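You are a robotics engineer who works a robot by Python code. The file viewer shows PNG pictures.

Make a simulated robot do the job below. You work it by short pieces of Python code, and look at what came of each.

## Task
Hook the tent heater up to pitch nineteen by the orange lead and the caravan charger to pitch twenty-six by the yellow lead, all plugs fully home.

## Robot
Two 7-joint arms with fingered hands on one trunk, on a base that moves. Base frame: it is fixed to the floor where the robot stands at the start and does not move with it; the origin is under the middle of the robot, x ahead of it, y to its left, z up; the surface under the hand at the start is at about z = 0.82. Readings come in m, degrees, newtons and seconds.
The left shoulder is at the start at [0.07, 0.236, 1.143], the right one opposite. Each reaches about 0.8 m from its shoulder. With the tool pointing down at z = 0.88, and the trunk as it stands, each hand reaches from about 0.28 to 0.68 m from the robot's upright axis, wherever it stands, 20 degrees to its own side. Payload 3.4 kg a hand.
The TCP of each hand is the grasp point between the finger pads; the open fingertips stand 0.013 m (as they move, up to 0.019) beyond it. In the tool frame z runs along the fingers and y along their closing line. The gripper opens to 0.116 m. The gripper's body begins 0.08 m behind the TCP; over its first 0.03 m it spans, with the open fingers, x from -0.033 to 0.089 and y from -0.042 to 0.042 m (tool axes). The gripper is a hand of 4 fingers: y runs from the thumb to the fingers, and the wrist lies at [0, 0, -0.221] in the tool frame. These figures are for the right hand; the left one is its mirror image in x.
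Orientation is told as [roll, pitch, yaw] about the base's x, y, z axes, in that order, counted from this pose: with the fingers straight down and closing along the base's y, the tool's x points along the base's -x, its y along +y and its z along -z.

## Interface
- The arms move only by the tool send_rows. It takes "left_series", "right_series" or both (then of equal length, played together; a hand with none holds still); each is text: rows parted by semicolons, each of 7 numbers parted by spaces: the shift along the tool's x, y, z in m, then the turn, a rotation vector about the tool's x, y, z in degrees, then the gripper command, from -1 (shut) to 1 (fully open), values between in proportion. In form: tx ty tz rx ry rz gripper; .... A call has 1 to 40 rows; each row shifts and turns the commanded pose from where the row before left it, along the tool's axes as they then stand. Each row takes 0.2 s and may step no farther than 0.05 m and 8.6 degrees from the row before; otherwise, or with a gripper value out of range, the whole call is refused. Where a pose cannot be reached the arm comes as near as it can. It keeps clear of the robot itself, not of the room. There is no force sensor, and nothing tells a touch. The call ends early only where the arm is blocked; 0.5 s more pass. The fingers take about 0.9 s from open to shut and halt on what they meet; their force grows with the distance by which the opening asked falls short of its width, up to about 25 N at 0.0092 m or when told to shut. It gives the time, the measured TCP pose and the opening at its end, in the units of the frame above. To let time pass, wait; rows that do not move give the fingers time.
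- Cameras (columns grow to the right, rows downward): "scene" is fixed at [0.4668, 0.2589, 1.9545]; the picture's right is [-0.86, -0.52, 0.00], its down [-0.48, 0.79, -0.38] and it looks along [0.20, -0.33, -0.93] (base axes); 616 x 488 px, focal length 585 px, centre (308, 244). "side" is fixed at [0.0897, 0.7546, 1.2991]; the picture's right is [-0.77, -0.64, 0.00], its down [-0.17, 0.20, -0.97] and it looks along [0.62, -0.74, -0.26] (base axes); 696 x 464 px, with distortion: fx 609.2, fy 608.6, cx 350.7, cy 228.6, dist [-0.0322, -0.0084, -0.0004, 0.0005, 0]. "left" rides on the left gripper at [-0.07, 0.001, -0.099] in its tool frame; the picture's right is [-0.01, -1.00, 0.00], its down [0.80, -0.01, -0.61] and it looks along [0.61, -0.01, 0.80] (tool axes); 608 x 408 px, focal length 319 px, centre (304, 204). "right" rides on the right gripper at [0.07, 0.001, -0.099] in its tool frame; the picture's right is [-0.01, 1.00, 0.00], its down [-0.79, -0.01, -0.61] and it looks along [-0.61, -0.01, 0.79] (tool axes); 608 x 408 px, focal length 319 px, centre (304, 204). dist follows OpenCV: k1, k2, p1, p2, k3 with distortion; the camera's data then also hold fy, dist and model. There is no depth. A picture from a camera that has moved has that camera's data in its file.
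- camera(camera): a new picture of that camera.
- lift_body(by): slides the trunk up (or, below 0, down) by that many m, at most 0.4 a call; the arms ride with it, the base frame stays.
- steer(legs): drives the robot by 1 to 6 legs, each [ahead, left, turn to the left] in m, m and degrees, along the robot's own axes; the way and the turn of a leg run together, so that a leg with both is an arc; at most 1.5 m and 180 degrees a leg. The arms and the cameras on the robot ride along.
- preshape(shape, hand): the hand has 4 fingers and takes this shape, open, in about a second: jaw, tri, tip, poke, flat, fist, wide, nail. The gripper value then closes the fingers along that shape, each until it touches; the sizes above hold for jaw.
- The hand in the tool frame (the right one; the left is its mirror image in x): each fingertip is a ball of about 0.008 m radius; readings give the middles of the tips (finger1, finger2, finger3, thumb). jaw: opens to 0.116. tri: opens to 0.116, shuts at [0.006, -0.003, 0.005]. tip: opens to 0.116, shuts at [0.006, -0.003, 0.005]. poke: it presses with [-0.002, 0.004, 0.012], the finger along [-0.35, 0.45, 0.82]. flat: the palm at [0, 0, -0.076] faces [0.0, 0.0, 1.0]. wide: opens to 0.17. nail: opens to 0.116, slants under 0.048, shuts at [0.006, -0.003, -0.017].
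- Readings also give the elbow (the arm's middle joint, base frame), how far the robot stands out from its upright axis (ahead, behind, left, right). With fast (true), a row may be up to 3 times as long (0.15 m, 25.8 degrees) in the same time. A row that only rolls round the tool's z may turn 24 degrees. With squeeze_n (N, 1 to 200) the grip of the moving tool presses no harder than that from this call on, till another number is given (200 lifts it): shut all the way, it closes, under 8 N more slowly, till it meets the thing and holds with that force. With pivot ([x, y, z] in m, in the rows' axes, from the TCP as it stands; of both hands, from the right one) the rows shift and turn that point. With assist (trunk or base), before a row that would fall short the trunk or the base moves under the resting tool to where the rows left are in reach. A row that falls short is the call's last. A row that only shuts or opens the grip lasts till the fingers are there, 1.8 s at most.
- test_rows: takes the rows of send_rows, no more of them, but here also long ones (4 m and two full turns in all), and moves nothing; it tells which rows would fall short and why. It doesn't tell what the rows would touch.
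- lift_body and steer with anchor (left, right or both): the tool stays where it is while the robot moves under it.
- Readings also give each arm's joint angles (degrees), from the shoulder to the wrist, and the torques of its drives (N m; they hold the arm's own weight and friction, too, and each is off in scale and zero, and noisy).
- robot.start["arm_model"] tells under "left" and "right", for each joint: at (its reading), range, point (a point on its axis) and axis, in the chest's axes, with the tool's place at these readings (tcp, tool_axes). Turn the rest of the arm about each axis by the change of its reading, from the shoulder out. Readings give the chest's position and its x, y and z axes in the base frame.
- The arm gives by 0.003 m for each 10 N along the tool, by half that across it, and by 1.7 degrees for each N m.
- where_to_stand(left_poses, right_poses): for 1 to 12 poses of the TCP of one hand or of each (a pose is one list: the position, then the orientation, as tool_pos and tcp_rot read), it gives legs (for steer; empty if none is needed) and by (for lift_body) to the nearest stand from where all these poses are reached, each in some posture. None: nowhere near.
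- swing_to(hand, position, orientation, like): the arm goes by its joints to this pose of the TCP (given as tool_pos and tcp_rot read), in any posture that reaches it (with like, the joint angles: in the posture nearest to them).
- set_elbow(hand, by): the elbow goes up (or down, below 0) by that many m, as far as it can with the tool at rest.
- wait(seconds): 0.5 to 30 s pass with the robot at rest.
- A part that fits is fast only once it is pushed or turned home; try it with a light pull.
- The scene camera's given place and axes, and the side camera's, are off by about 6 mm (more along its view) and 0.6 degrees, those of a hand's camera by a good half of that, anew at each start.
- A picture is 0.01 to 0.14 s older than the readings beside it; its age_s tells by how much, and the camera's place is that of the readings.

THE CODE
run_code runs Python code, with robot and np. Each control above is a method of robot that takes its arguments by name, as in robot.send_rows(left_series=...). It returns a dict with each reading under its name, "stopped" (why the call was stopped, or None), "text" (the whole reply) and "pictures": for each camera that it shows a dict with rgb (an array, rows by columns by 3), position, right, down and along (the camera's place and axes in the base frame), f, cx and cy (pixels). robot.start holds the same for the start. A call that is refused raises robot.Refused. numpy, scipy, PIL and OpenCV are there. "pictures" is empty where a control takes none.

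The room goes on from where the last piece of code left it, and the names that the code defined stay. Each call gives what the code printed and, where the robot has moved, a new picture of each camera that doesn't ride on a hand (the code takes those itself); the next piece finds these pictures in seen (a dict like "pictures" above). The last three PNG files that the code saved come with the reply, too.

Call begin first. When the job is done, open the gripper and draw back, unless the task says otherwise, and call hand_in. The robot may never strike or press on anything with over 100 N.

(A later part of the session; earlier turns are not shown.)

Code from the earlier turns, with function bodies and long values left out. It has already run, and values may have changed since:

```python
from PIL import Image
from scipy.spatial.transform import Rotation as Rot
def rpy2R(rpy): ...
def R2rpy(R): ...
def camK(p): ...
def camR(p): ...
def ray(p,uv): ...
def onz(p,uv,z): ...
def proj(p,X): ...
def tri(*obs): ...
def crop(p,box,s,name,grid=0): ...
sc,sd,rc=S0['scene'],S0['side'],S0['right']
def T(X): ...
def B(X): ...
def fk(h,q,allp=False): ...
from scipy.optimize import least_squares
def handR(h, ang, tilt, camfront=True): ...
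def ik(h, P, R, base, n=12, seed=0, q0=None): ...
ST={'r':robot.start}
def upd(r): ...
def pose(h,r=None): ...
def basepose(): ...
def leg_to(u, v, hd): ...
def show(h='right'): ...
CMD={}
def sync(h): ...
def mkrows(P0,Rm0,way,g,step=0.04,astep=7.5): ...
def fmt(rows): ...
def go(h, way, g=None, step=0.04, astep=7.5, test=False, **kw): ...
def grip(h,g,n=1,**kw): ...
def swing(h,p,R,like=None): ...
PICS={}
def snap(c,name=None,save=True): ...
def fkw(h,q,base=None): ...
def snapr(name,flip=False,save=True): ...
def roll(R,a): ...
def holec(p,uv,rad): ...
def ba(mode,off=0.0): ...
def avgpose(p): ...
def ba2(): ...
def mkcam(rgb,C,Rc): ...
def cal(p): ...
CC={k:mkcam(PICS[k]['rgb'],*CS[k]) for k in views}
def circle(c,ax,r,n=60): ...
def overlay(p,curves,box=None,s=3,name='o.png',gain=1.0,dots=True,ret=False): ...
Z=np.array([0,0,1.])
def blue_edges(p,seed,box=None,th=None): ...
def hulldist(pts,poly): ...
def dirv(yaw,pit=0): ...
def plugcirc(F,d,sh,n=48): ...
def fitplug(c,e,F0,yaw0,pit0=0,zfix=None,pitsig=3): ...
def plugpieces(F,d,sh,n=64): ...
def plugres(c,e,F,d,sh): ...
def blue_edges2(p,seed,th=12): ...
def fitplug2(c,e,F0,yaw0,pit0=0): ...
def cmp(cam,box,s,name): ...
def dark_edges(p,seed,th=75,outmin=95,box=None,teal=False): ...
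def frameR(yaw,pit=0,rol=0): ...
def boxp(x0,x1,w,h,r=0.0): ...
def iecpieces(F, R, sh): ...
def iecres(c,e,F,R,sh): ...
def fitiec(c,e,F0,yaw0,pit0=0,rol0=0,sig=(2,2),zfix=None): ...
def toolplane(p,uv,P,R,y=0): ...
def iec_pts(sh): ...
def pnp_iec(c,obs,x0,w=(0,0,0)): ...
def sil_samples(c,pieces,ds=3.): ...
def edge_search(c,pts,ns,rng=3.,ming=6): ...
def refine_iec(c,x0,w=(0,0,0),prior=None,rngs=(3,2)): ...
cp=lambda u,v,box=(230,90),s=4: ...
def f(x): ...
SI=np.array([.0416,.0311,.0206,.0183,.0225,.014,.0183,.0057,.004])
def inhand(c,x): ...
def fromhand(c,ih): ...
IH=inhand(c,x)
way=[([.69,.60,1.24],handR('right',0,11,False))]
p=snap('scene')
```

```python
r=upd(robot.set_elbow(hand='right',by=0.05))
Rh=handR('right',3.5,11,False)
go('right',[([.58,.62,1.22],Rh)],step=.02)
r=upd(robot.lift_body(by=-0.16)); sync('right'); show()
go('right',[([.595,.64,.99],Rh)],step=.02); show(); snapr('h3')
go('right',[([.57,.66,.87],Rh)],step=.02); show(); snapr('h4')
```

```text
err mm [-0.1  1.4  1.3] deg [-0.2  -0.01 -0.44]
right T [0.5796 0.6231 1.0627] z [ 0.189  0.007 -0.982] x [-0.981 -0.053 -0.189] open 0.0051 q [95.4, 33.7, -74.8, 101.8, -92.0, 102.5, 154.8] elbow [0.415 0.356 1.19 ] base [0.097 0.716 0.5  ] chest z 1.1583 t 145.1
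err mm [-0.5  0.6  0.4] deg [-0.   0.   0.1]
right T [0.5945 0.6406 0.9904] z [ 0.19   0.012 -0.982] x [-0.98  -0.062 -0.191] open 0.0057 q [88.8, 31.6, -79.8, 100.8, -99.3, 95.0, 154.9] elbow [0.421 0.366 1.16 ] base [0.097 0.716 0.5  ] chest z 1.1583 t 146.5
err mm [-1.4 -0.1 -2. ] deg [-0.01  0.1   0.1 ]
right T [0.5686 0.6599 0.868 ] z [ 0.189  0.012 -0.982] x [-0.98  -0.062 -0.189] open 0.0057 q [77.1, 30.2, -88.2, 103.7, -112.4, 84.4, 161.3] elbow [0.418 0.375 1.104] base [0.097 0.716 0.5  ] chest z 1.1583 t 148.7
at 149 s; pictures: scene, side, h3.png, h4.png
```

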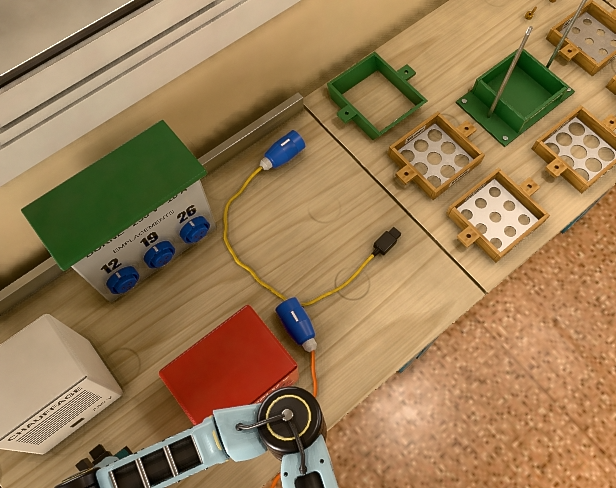

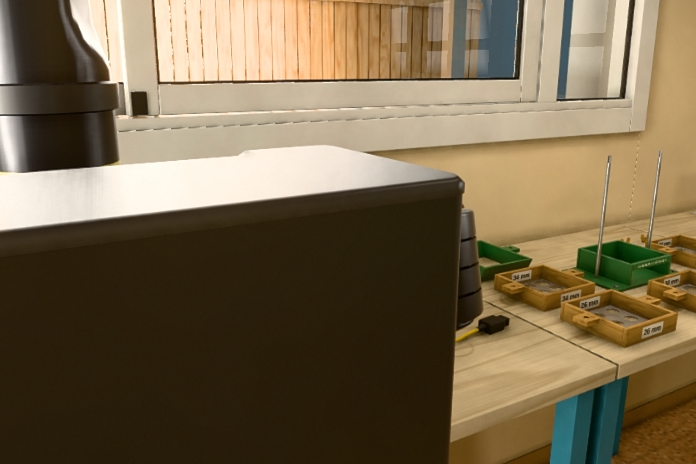

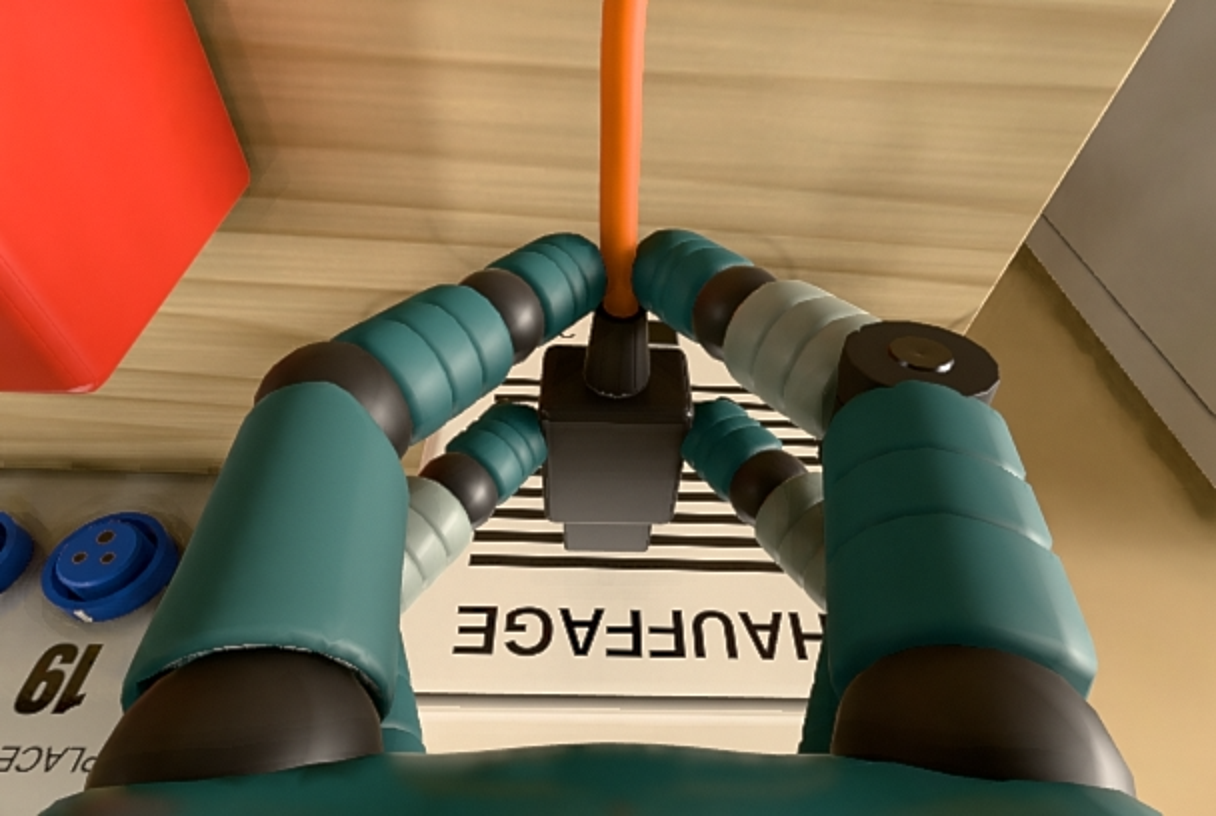

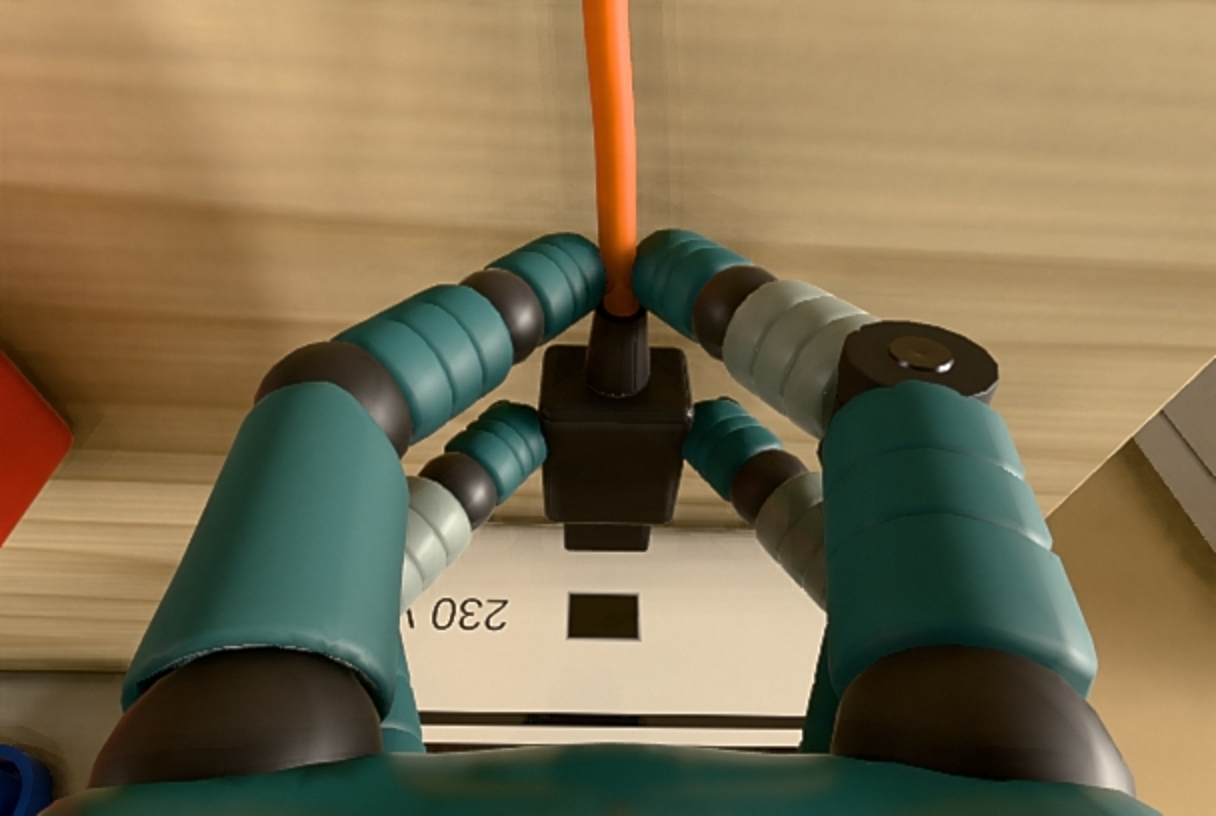

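```python
for n,p_ in [('h5',[.58,.705,.865]),('h6',[.58,.615,.865]),('h7',[.605,.66,.850]),('h8',[.605,.66,.868])]:
    go('right',[(p_,Rh)],step=.02); snapr(n,save=False)
ims=[]
for k in ['h4','h5','h6','h7','h8']:
    CC[k]=cal(PICS[k]); u,v=proj(CC[k],B([.692,.661,.861])).astype(int); print(k,u,v)
    ims.append(overlay(CC[k],[],(u-40,v-35,u+40,v+35),6,gain=1.5,ret=True))
Image.fromarray(np.vstack([np.hstack(ims[:3]),np.hstack(ims[3:]+[ims[0]*0])])).save('o.png')
```

```text
err mm [ 2.4  0.1 -1.8] deg [-0.01  0.1   0.1 ]
err mm [ 0.9  0.4 -0.1] deg [0.1  0.01 0.12]
err mm [-1.  -0.6  0.2] deg [-0.01  0.1   0.1 ]
err mm [-0.5 -0.4 -0.4] deg [-0.01  0.1   0.1 ]
h4 295 307
h5 225 304
h6 364 307
h7 298 313
h8 298 285
at 154 s; pictures: scene, side, o.png
```

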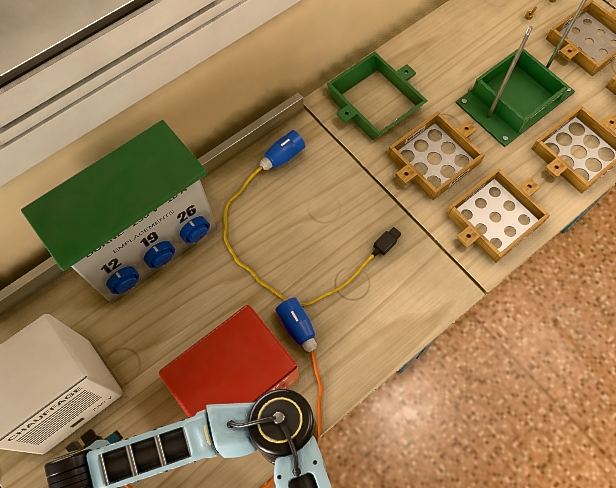

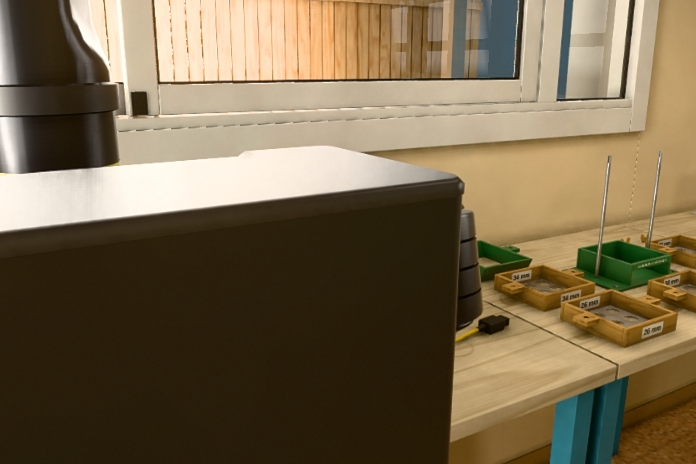

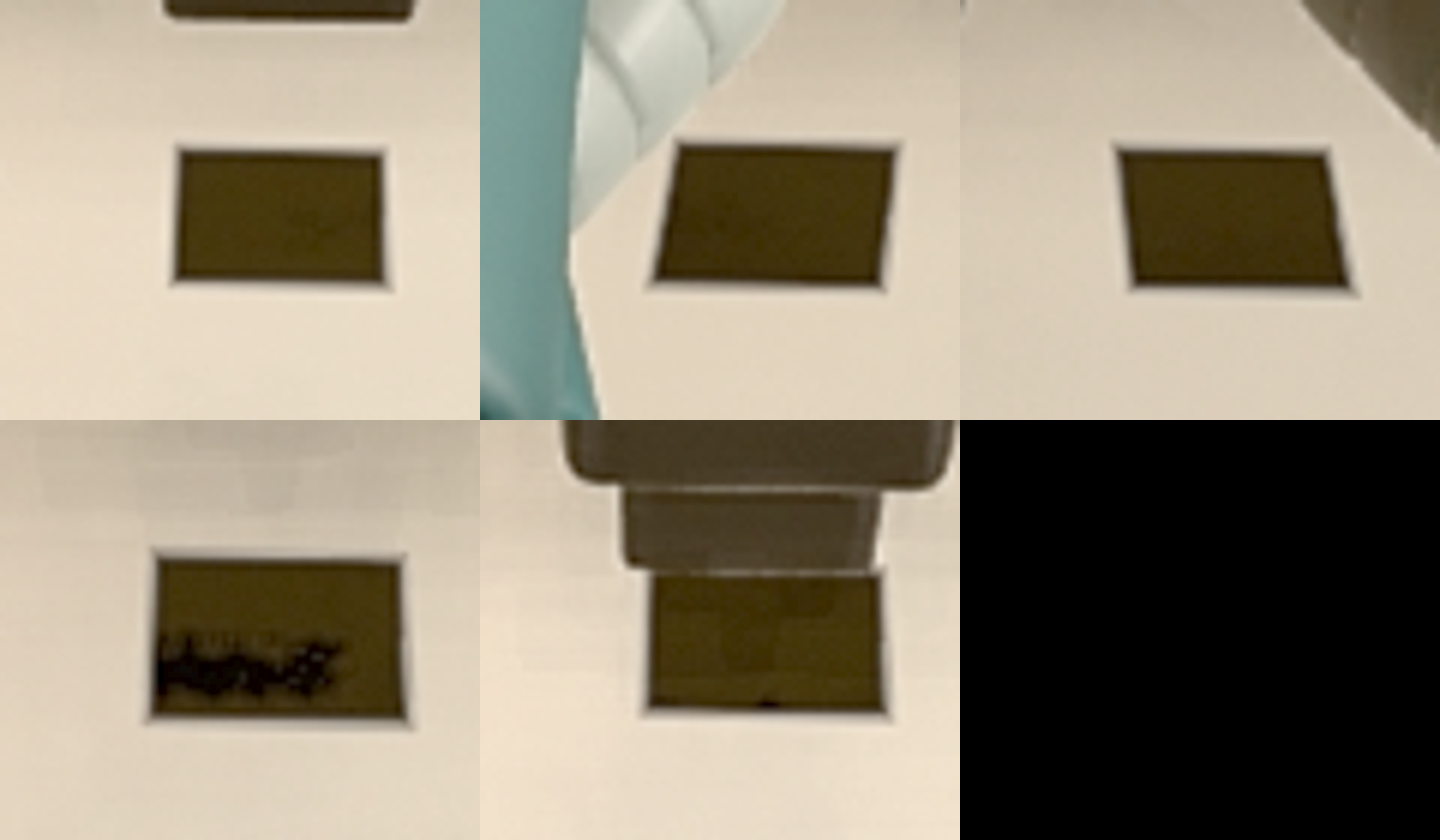

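```python
def rectp(x,w,h): return B(x[:3])+np.array([[0,-w/2,-h/2],[0,w/2,-h/2],[0,w/2,h/2],[0,-w/2,h/2]])@frameR(x[3]).T
def fit_inlet(ks,x0,rngs=(9,4,2)):
    x=np.r_[x0,np.zeros(3*len(ks))]
    for rng in rngs:
        Es=[]
        for i,k in enumerate(ks):
            xx=np.r_[x[:3]+x[6+3*i:9+3*i],x[3]]
            Es.append(edge_search(CC[k],*sil_samples(CC[k],[rectp(xx,x[4],x[5])],2.),rng,15))
        def f(x):
            return np.r_[np.concatenate([hulldist(Es[i],proj(CC[k],rectp(np.r_[x[:3]+x[6+3*i:9+3*i],x[3]],x[4],x[5])))*.5 for i,k in enumerate(ks)]),x[6:]/.0007*.3,(x[3]-x0[3])*.05]
        s=least_squares(f,x,loss='soft_l1',f_scale=.5,x_scale=[.001]*3+[1]+[.001]*(2+3*len(ks))); x=s.x
    print(x[:6],(x[6:].reshape(-1,3)*1000).round(1).tolist(),np.median(np.abs(s.fun))); return x
xh=fit_inlet(['h4','h5','h6','h7'],[.692,.6655,.8605,0,.0235,.016],rngs=(5,3,2))
for k in ['h3','h4','h5','h6','h7','h8']:
    c=cal(PICS[k]); x,er,e=refine_iec(c,fromhand(c,IH),rngs=(4,2,2)); ih=inhand(c,x); print(k,x,round(er,2),ih[0]*1000)
# heading of the face from the grille lines and the top edge
c=CC['h4']
def onu(p,uv,u):
    o,v=ray(p,uv); o,v=T(o),T(v); return o+v*(u-o[0])/v[0]
print([onu(c,uv,xh[0]) for uv in [(215,358.5),(398,361)]])
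c=cal(PICS['h3']); print([onu(c,uv,xh[0]) for uv in [(236,279.5),(390,283),(212,347),(404,349.5)]])
```

```text
[0.6978 0.6651 0.8582 0.7072 0.0246 0.0162] [[-0.1, -0.1, -0.2], [-0.2, 0.3, -0.1], [-0.0, 0.4, 0.0], [0.3, -0.6, 0.2]] 0.032352633125655006
h3 [ 0.6431  0.6423  0.9843  0.5723  3.6236 -0.1408] 0.4 [-46.1297  -0.5277  15.6011]
h4 [0.6175 0.6623 0.8604 1.2391 1.1144 0.103 ] 0.23 [-45.5951  -0.3382  16.321 ]
h5 [0.6306 0.7076 0.856  1.1718 1.2007 0.2478] 0.24 [-45.7746  -0.3336  16.6162]
h6 [ 0.6283  0.6176  0.8565  0.9528  1.0158 -0.0508] 0.24 [-45.4352  -0.3915  16.2006]
h7 [ 0.6521  0.6619  0.8421  0.8986  1.1418 -0.4901] 0.23 [-45.8895  -0.4767  16.5143]
h8 [0.6521 0.6618 0.859  1.0665 1.5237 0.4879] 0.28 [-45.818   -0.4679  16.6283]
[array([0.6978, 0.6112, 0.8923]), array([0.6978, 0.7271, 0.8923])]
[array([0.6978, 0.6012, 0.9742]), array([0.6978, 0.7031, 0.9741]), array([0.6978, 0.5935, 1.0164]), array([0.6978, 0.7035, 1.0162])]
at 154 s; pictures: none, as the robot has not moved
```

```python
CC['h3']=cal(PICS['h3'])
cs=[np.vstack([rectp([u_,.6651,.8582+(.6978-u_)*.44,0],.0246,.0162)]) for u_ in (.6978,.692)]
a=overlay(CC['h3'],cs,(300,145,360,205),10,gain=1.3,dots=False,ret=True)
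ls=[np.array([B([u_,v_,.820]) for v_ in np.linspace(.62,.71,30)]) for u_ in (.6978,.692)]
b=overlay(CC['h4'],ls,(320,235,380,295),10,gain=1.3,ret=True)
Image.fromarray(np.hstack([a,b])).save('o.png')
```

```text
at 154 s; pictures: o.png
```

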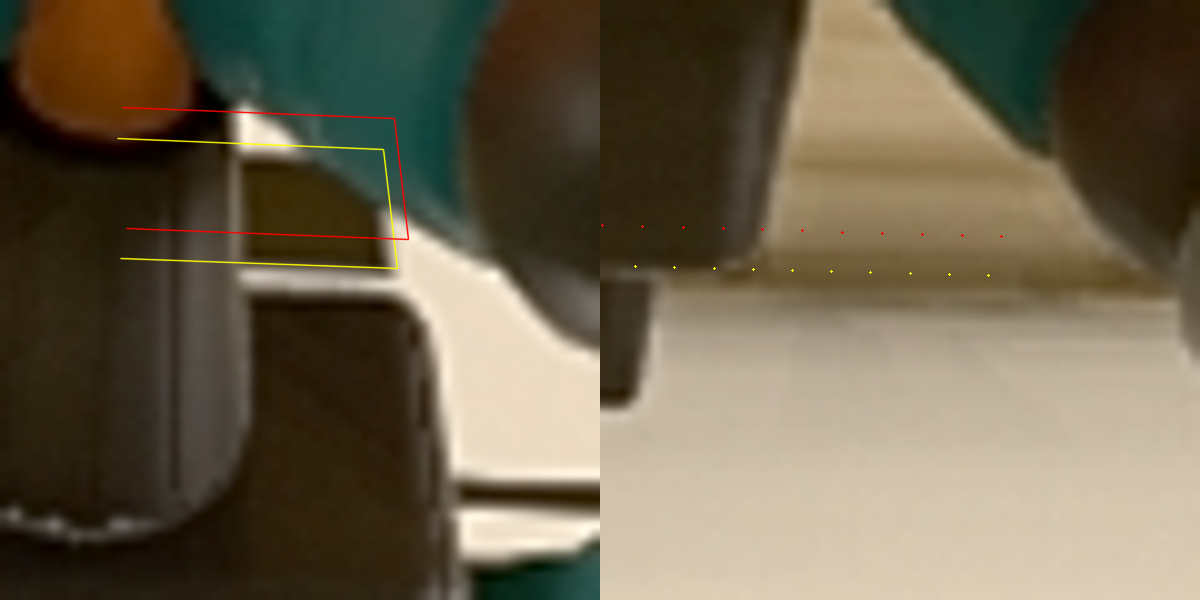

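```python
def avg_ih(l): return np.mean([a for a,b in l],0),Rot.from_matrix([b for a,b in l]).mean().as_matrix()
l=[]
for k in ['h4','h5','h6','h7','h8']:
    c=CC[k]; x,er,e=refine_iec(c,fromhand(c,IH),rngs=(2,2)); l.append(inhand(c,x))
IH=avg_ih(l)
def toolfor(ih,F,yaw=0,pit=0,rol=0):
    R=frameR(yaw,pit,rol)@ih[1].T; return T(B(F)-R@ih[0]),R
INH=np.array([.6985,.6651,.8580])
Pp,Rp=toolfor(IH,INH-[.0183+.004,0,0],0,.3); print(Pp,T(Rp[:,2]))
go('right',[(Pp-[.01,0,0],Rp),(Pp,Rp)],step=.005); show(); snapr('h9',save=False)
c=cal(PICS['h9']); x,er,e=refine_iec(c,fromhand(c,IH),rngs=(2,2)); print(x,er)
overlay(c,[rectp([*INH,0],.0246,.0162)]+[iecpieces(B(x[:3]),frameR(*x[3:6]),SI)[1]],(255,215,355,305),10,'o.png',1.7)
```

```text
[0.6283 0.6635 0.8663] [ 0.174   0.0048 -0.9847]
err mm [-1.   1.  -1.2] deg [0.13 0.13 0.15]
right T [0.6273 0.6645 0.8651] z [ 0.172  0.007 -0.985] x [-0.984 -0.043 -0.172] open 0.005 q [77.6, 23.6, -87.0, 86.9, -110.1, 82.7, 152.1] elbow [0.428 0.402 1.102] base [0.097 0.716 0.5  ] chest z 1.1578 t 155.0
[0.6763 0.6654 0.856  0.0911 0.9606 0.2586] 0.2630373079385606
at 155 s; pictures: scene, side, o.png
```

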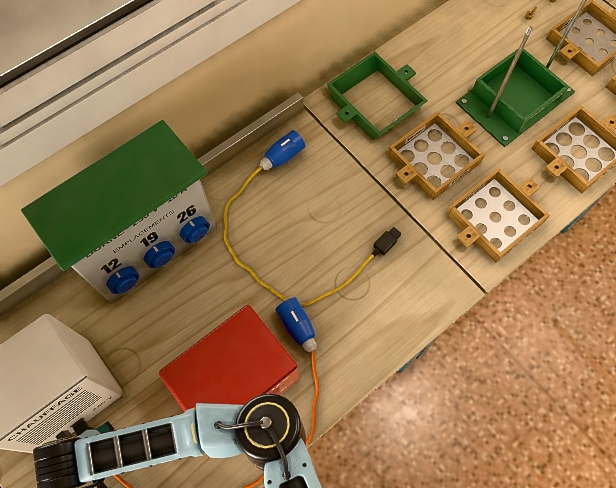

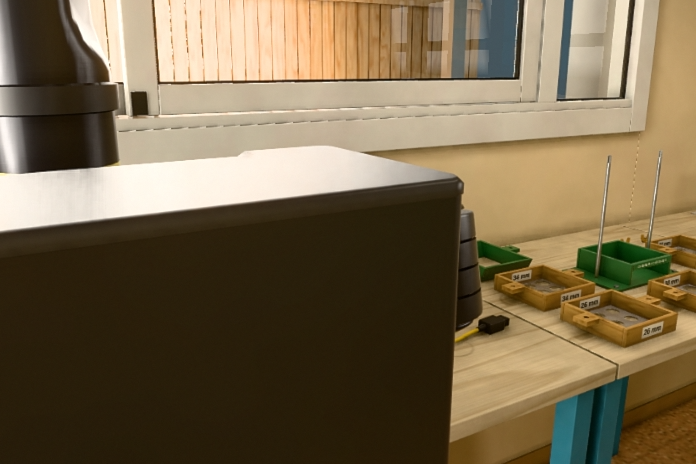

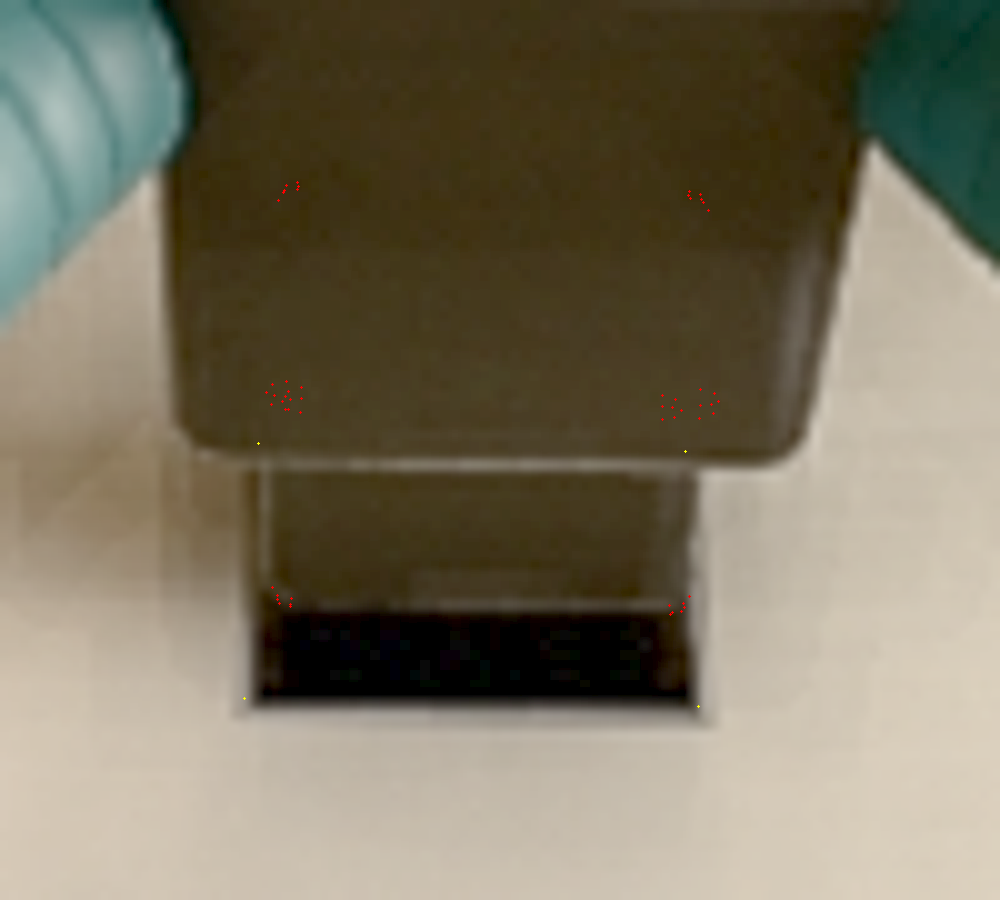

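```python
def nudge(d,h='right',step=.002,**kw):
    return go(h,[(T(CMD[h][0])+np.array(d)/1000.,None)],step=step,**kw)
def look_iec(name,IN,w=.0246,hh=.0162,s=10):
    snapr(name,save=False); c=cal(PICS[name]); x,er,e=refine_iec(c,fromhand(c,IH),rngs=(3,2)); print(name,x,round(er,2),'inhand',inhand(c,x)[0]*1000,'torq',ST['r']['right_joint torques'])
    u,v=proj(c,B(x[:3])).astype(int)
    return overlay(c,[rectp([*IN,0],w,hh)]+[iecpieces(B(x[:3]),frameR(*x[3:6]),SI)[1]],(u-45,v-20,u+45,v+55),s,gain=1.7,ret=True)
nudge([3,-.2,1.8]); Image.fromarray(look_iec('h10',INH)).save('o.png')
```

```text
err mm [-0.9  0.8 -1.8] deg [0.13 0.13 0.15]
h10 [ 0.6785  0.6654  0.8576 -0.0004  0.7865  0.3298] 0.3 inhand [-46.0286  -0.4532  16.7802] torq [14.29, -0.62, 6.44, 0.71, -0.1, -0.06, 0.03]
at 156 s; pictures: scene, side, o.png
```

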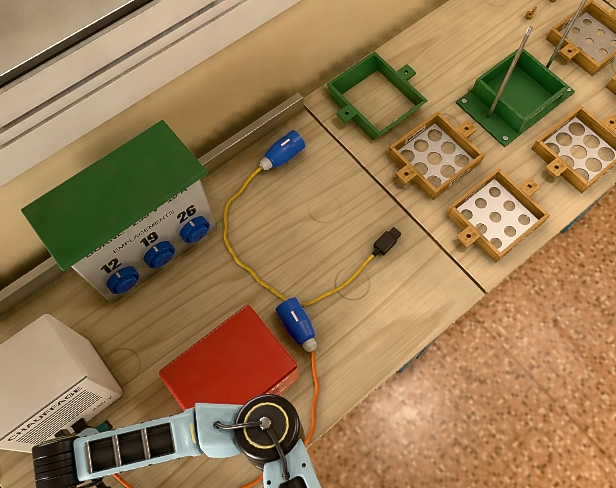

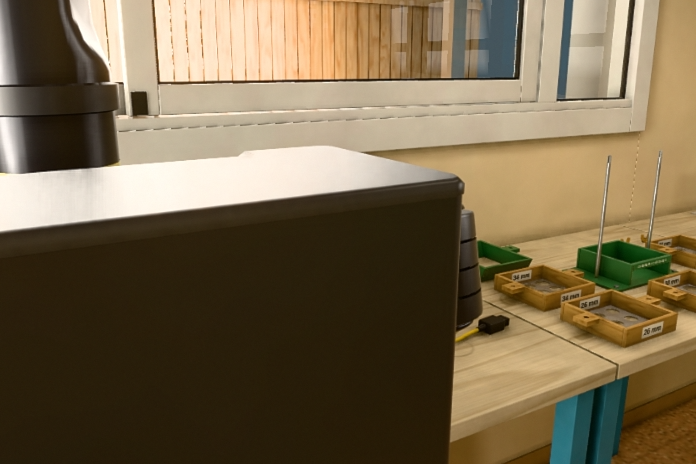

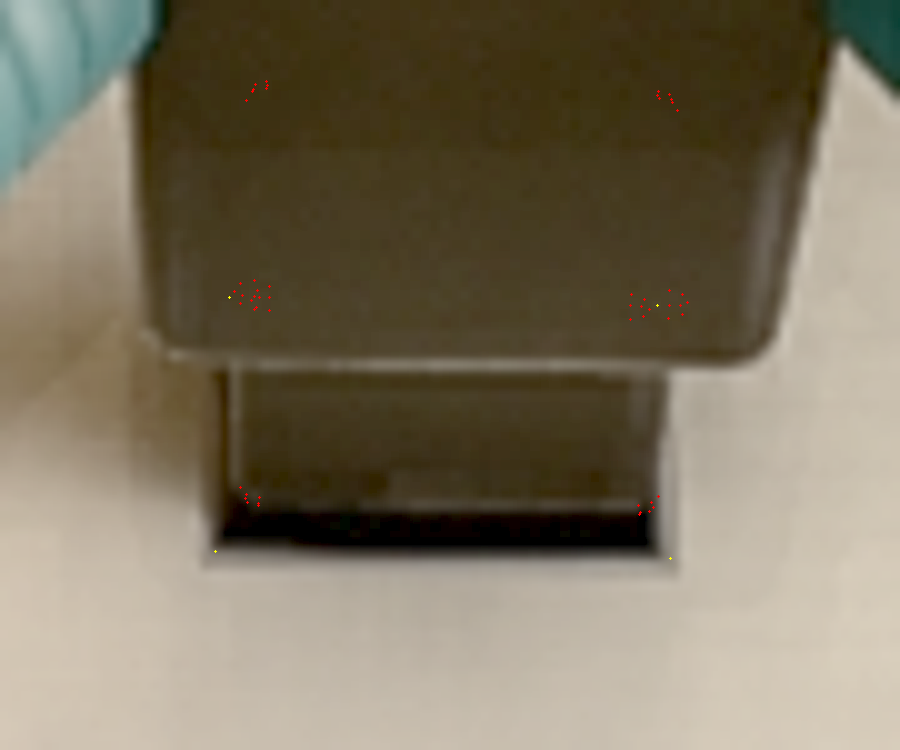

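```python
nudge([1,-.4,0]);nudge([4,0,0],step=.0015); Image.fromarray(look_iec('h11',INH)).save('o.png')
```

```text
err mm [-1.   1.  -1.4] deg [0.13 0.13 0.15]
err mm [-1.9 -1.  -0.4] deg [0.04 0.03 0.23]
h11 [ 0.6825  0.664   0.8583  0.8771 -1.2822  0.6931] 0.43 inhand [-45.4238   0.2728  17.0691] torq [14.67, 0.31, 6.4, -0.23, -0.61, -0.27, 0.0]
at 157 s; pictures: scene, side, o.png
```

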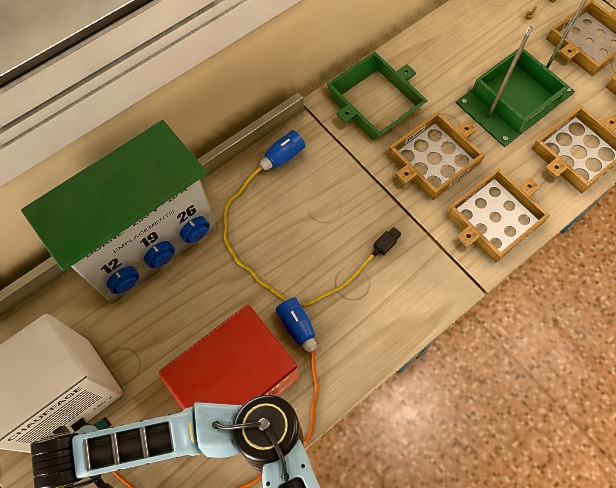

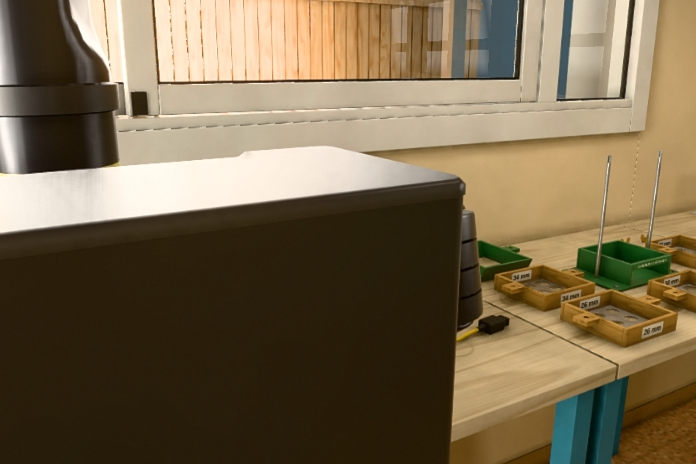

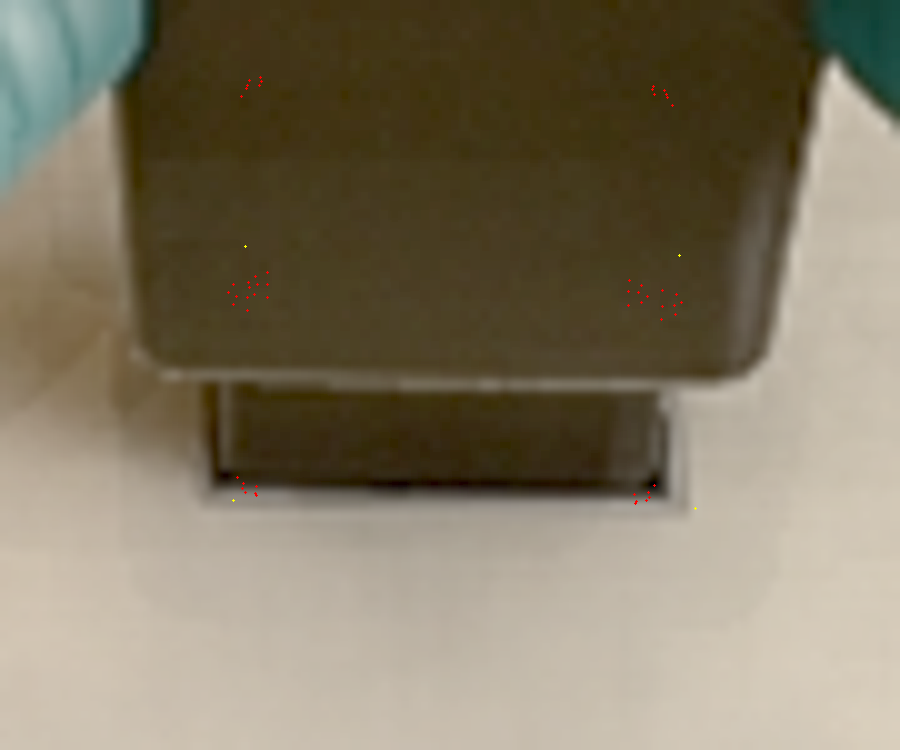

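```python
nudge([7,0,0],step=.0015,squeeze_n=200); Image.fromarray(look_iec('h12',INH)).save('o.png'); print(ST['r']['right_fingertips'])
```

```text
err mm [-1.3  0.  -0.5] deg [0.03 0.23 0.33]
h12 [ 0.6894  0.6656  0.8585  1.1707 -1.681   0.189 ] 0.3 inhand [-45.528    0.4691  17.0499] torq [15.43, 0.47, 6.85, -0.8, -0.95, -0.5, -0.01]
[[0.019, 0.0119, 0.0059], [-0.0192, 0.0227, 0.0053], [-0.0192, -0.019, 0.0036], [0.0184, -0.0071, 0.0057]]
at 159 s; pictures: scene, side, o.png
```

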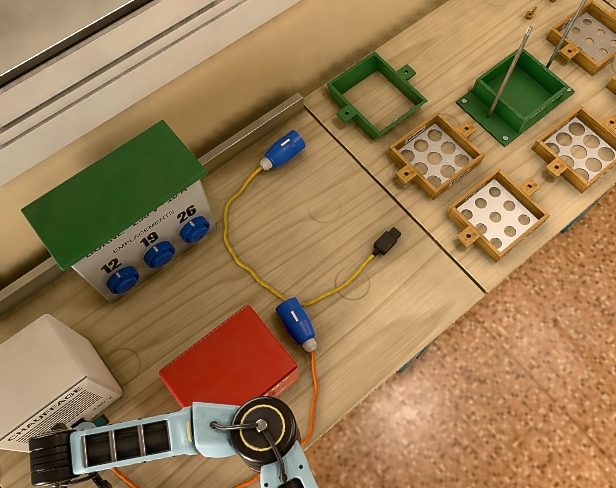

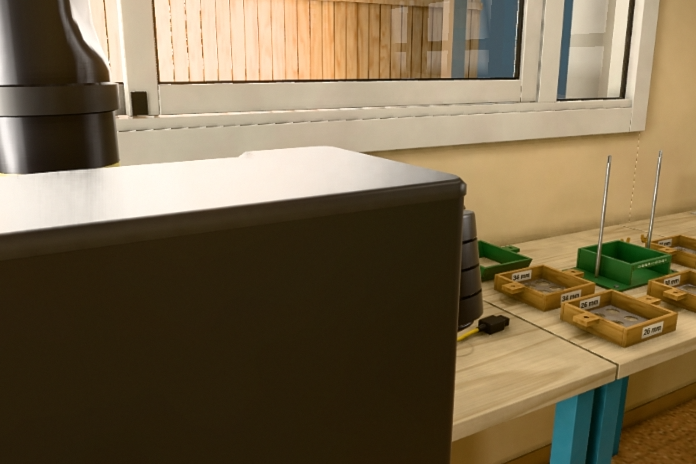

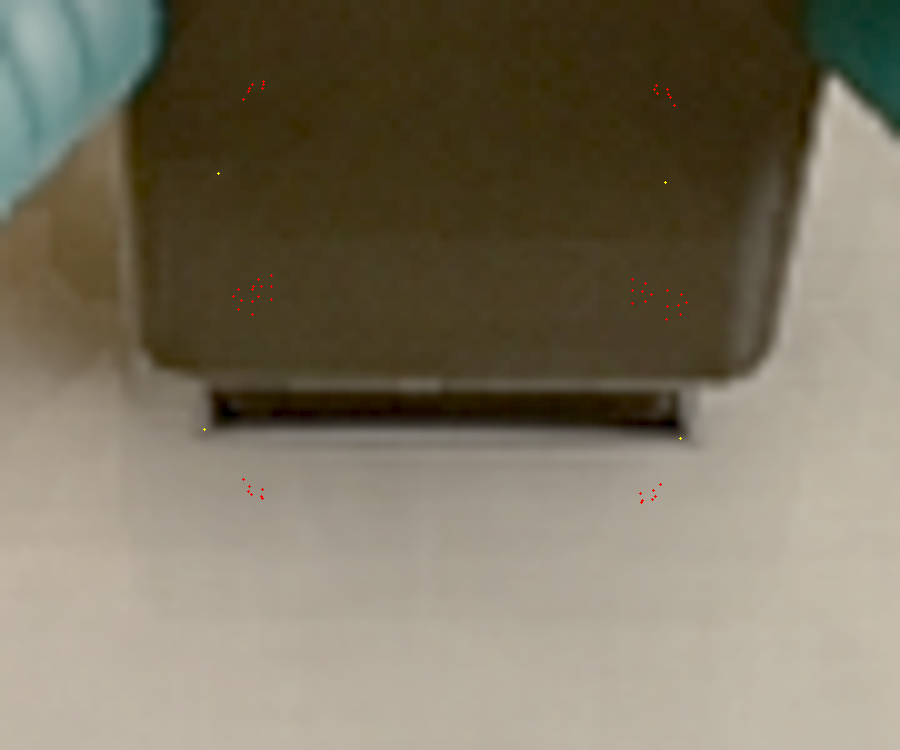

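```python
nudge([5,0,0],step=.0015); a=look_iec('h13',INH,s=6)
nudge([4,0,0],step=.0015); b=look_iec('h14',INH,s=6)
Image.fromarray(np.hstack([a,b])).save('o.png'); Image.fromarray(PICS['h14']['rgb']).resize((1216,816),Image.BICUBIC).save('b.png')
cmp('scene',(0,300,150,470),4,'a.png')
```

```text
err mm [-3.2 -0.6 -0.7] deg [0.13 0.23 0.25]
h13 [ 0.6932  0.6651  0.8592  0.9545  2.9122 -0.2245] 0.41 inhand [-46.3682   0.3465  15.9005] torq [17.55, 1.44, 7.57, -1.92, -2.31, -1.42, -0.01]
err mm [-3.4 -0.8 -0.4] deg [0.13 0.23 0.25]
h14 [0.6972 0.6643 0.8588 1.0348 0.7643 0.0167] 0.37 inhand [-45.9559   0.3829  16.3428] torq [17.34, 1.62, 7.17, -1.45, -2.08, -1.26, 0.07]
at 161 s; pictures: scene, side, o.png, b.png, a.png
```

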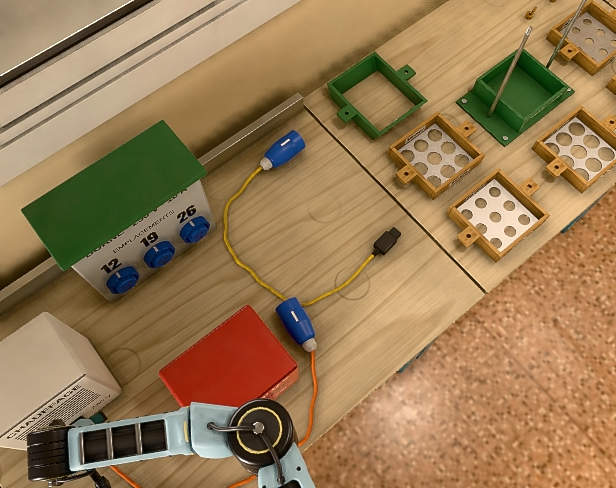

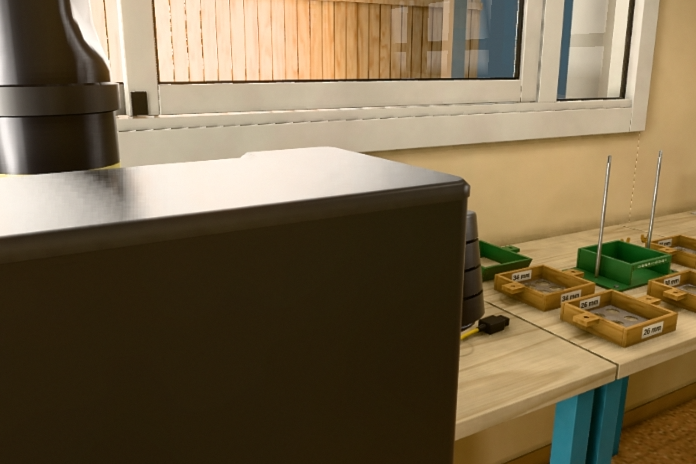

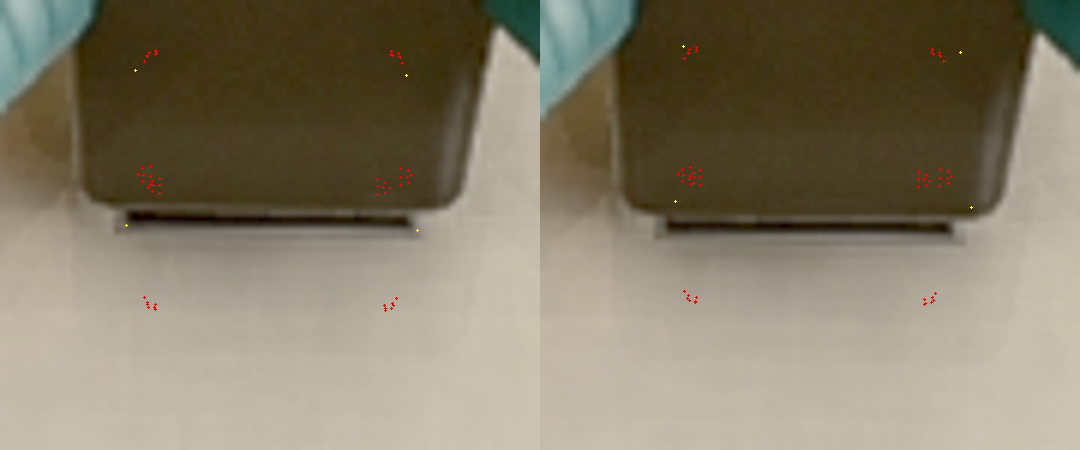

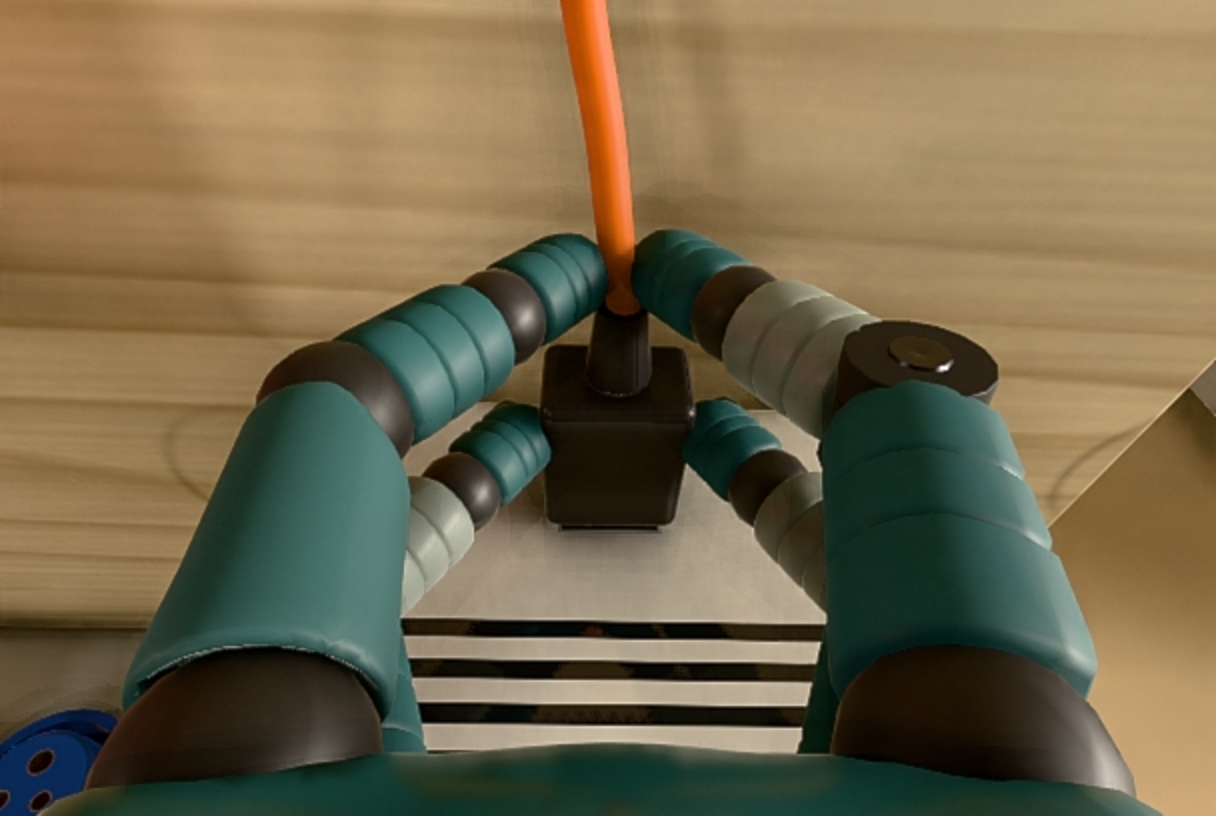

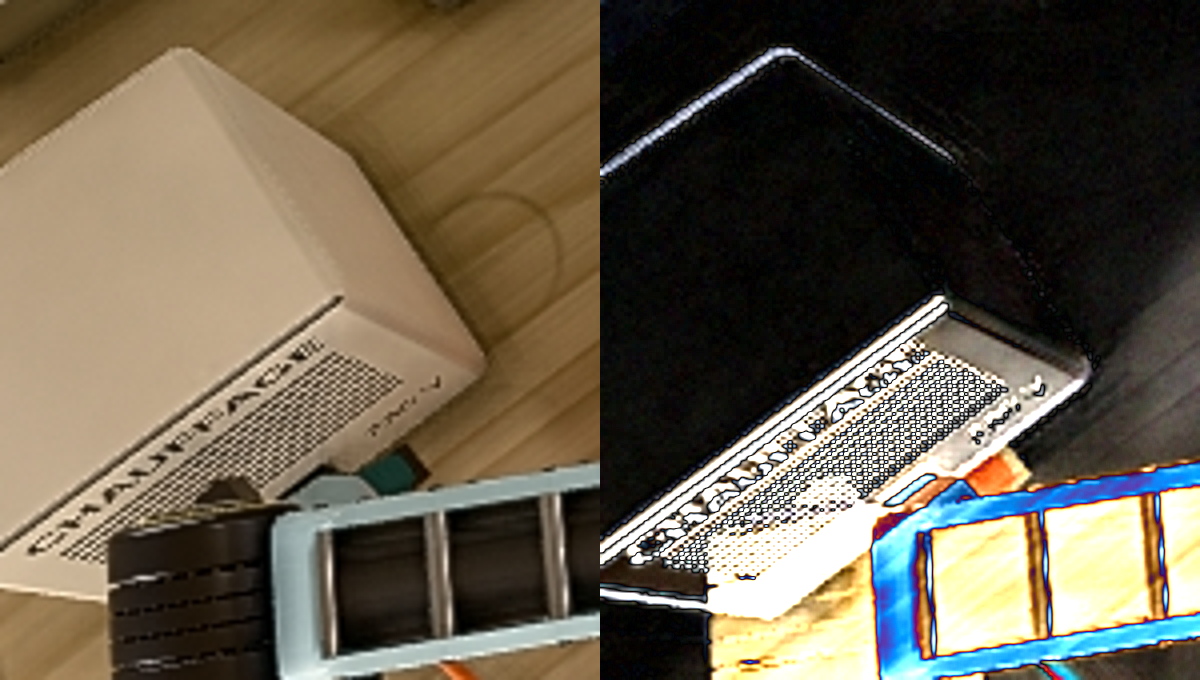

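```python
nudge([-2,0,0])
c14=cal(PICS['i14']); c1=cal(PICS['r1']); ch1=cal(PICS['h1']); ch2=cal(PICS['h2'])
print('heater top corners',[T(tri(*o)[0]) for o in [[(c1,(308,243)),(ch2,(427,44)),(sc,(88,375))],[(c1,(249,284)),(ch2,(387,160)),(sc,(46,314))],[(c1,(378,293)),(ch2,(607,58))],[(c1,(322,325)),(ch2,(525,169))]]])
for z in (.0,.4,.82): print(z,'board',T(onz(c14,(543,305),z)),T(onz(c14,(590,370),z)),T(onz(c1,(600,342),z)),'cab',T(onz(ch1,(560,270),z)),T(onz(c1,(397,328),z)))
print(T(tri((ch1,(560,270)),(c1,(397,328)))[0]))
zz=B([.48,-.58,-.66]); zz/=np.linalg.norm(zz)
xx=np.cross(zz,Z); xx/=np.linalg.norm(xx)
bs=(*basepose(),1.158)
for sgn in (1,-1):
    RL=np.array([sgn*xx,np.cross(zz,sgn*xx),zz]).T
    print(sgn,'camera side',T(-sgn*xx),ik('left',B([.785,.675,1.06]),RL,bs,n=8)[:3])
for q in [(-22,22,-15,35,-50,25,-20),(-55,22,-15,95,-50,25,-20),(-60,25,-20,135,-50,25,-20),(-20,45,-40,140,-70,40,-20),(40,50,-60,130,-90,60,-20)]:
    P,Q,pts=fkw('left',q); print(q,P,T(Q[:,2]).round(2),pts[3].round(2),pts[5].round(2))
```

```text
err mm [-1.5 -0.9 -0.3] deg [0.03 0.23 0.23]
heater top corners [array([0.6911, 0.5723, 1.0301]), array([0.8207, 0.5732, 1.028 ]), array([0.6963, 0.7423, 1.0216]), array([0.8287, 0.747 , 1.0208])]
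0.0 board [0.0752 3.4396 0.    ] [-0.408  6.037  0.   ] [0.5389 3.7563 0.    ] cab [1.9217 2.7478 0.    ] [1.5601 2.4202 0.    ]
0.4 board [0.2285 2.2988 0.4   ] [-0.0824  3.9696  0.4   ] [0.5176 2.7492 0.4   ] cab [1.4022 1.9545 0.4   ] [1.2374 1.8074 0.4   ]
0.82 board [0.3894 1.1009 0.82  ] [0.2596 1.7989 0.82  ] [0.4952 1.6916 0.82  ] cab [0.8567 1.1216 0.82  ] [0.8985 1.164  0.82  ]
[0.9675 1.2927 0.7348]
1 camera side [0.7704 0.6376 0.    ] [(35.0, array([ 91.,  12., -81.,  54., -87.,  50., -11.]), array([0.44, 0.98, 1.17])), (35.0, array([ 91.,  12., -81.,  54., -87.,  50., -11.]), array([0.44, 0.98, 1.17])), (35.0, array([ 91.,  12., -82.,  54., -85.,  49., -11.]), array([0.44, 0.98, 1.17]))]
-1 camera side [-0.7704 -0.6376  0.    ] [(33.0, array([ 84.,  10., -67.,  54.,  81., -56., -11.]), array([0.44, 0.98, 1.14])), (22.0, array([ 71.,  -1., -35.,  54.,  52., -70., -18.]), array([0.43, 0.94, 1.09])), (10.0, array([ 106.,   10., -112.,   54.,  -52.,   37.,  162.]), array([0.43, 0.98, 1.22]))]
(-22, 22, -15, 35, -50, 25, -20) [0.1998 1.0571 0.4111] [ 0.32 -0.25 -0.92] [0.09 1.05 0.91] [0.13 1.11 0.61]
(-55, 22, -15, 95, -50, 25, -20) [0.2333 0.8371 0.6058] [ 0.55 -0.63 -0.56] [-0.03  1.05  0.99] [0.11 0.98 0.73]
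(-60, 25, -20, 135, -50, 25, -20) [0.3361 0.7368 0.8916] [ 0.65 -0.76  0.01] [-0.04  1.06  1.01] [0.19 0.91 0.89]
(-20, 45, -40, 140, -70, 40, -20) [0.264  0.6655 0.9685] [-0.11 -0.99  0.09] [0.11 1.13 0.96] [0.29 0.88 0.95]
(40, 50, -60, 130, -90, 60, -20) [0.3925 0.7132 0.9131] [-0.18 -0.74 -0.65] [0.3  1.15 1.02] [0.43 0.88 1.06]
at 161 s; pictures: scene, side
```

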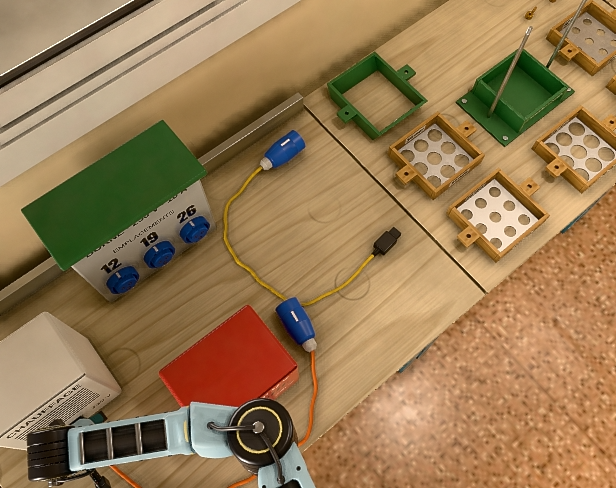

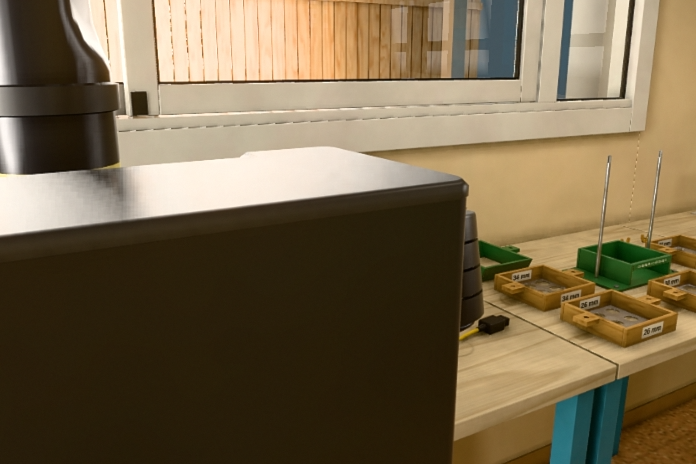

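```python
RL=np.array([xx,np.cross(zz,xx),zz]).T
WP=[(-45,22,0,85,-30,10,-20),(-45,22,0,130,-40,10,-20),(10,25,-20,130,-70,40,-15),(75,30,-60,105,-85,65,-12)]
qs=[np.array(ST['r']['left_joint angles'])]+[np.array(w) for w in WP]
for a,b in zip(qs[:-1],qs[1:]):
    for s_ in (.5,1):
        P,Q,pts=fkw('left',a+(b-a)*s_); print(P.round(2),T(Q[:,2]).round(2),pts[3].round(2),pts[5].round(2))
```

```text
[0.28 1.05 0.47] [ 0.55 -0.19 -0.81] [0.05 1.05 0.93] [0.15 1.09 0.65]
[0.34 1.05 0.56] [ 0.72 -0.1  -0.68] [0.   1.05 0.96] [0.18 1.08 0.71]
[0.45 0.98 0.71] [ 0.89 -0.25 -0.38] [0.   1.05 0.96] [0.26 1.03 0.79]
[0.5  0.91 0.89] [ 0.93 -0.37 -0.02] [0.   1.05 0.96] [0.29 0.99 0.89]
[0.53 0.8  1.05] [ 0.61 -0.7   0.37] [0.11 1.06 0.91] [0.39 0.95 0.97]
[0.48 0.71 1.15] [ 0.17 -0.93  0.33] [0.23 1.06 0.91] [0.44 0.91 1.07]
[0.48 0.63 1.12] [-0.08 -0.99 -0.12] [0.35 1.06 0.99] [0.5  0.85 1.15]
[0.55 0.65 1.09] [ 0.08 -0.77 -0.63] [0.41 1.07 1.11] [0.53 0.82 1.23]
at 161 s; pictures: none, as the robot has not moved
```

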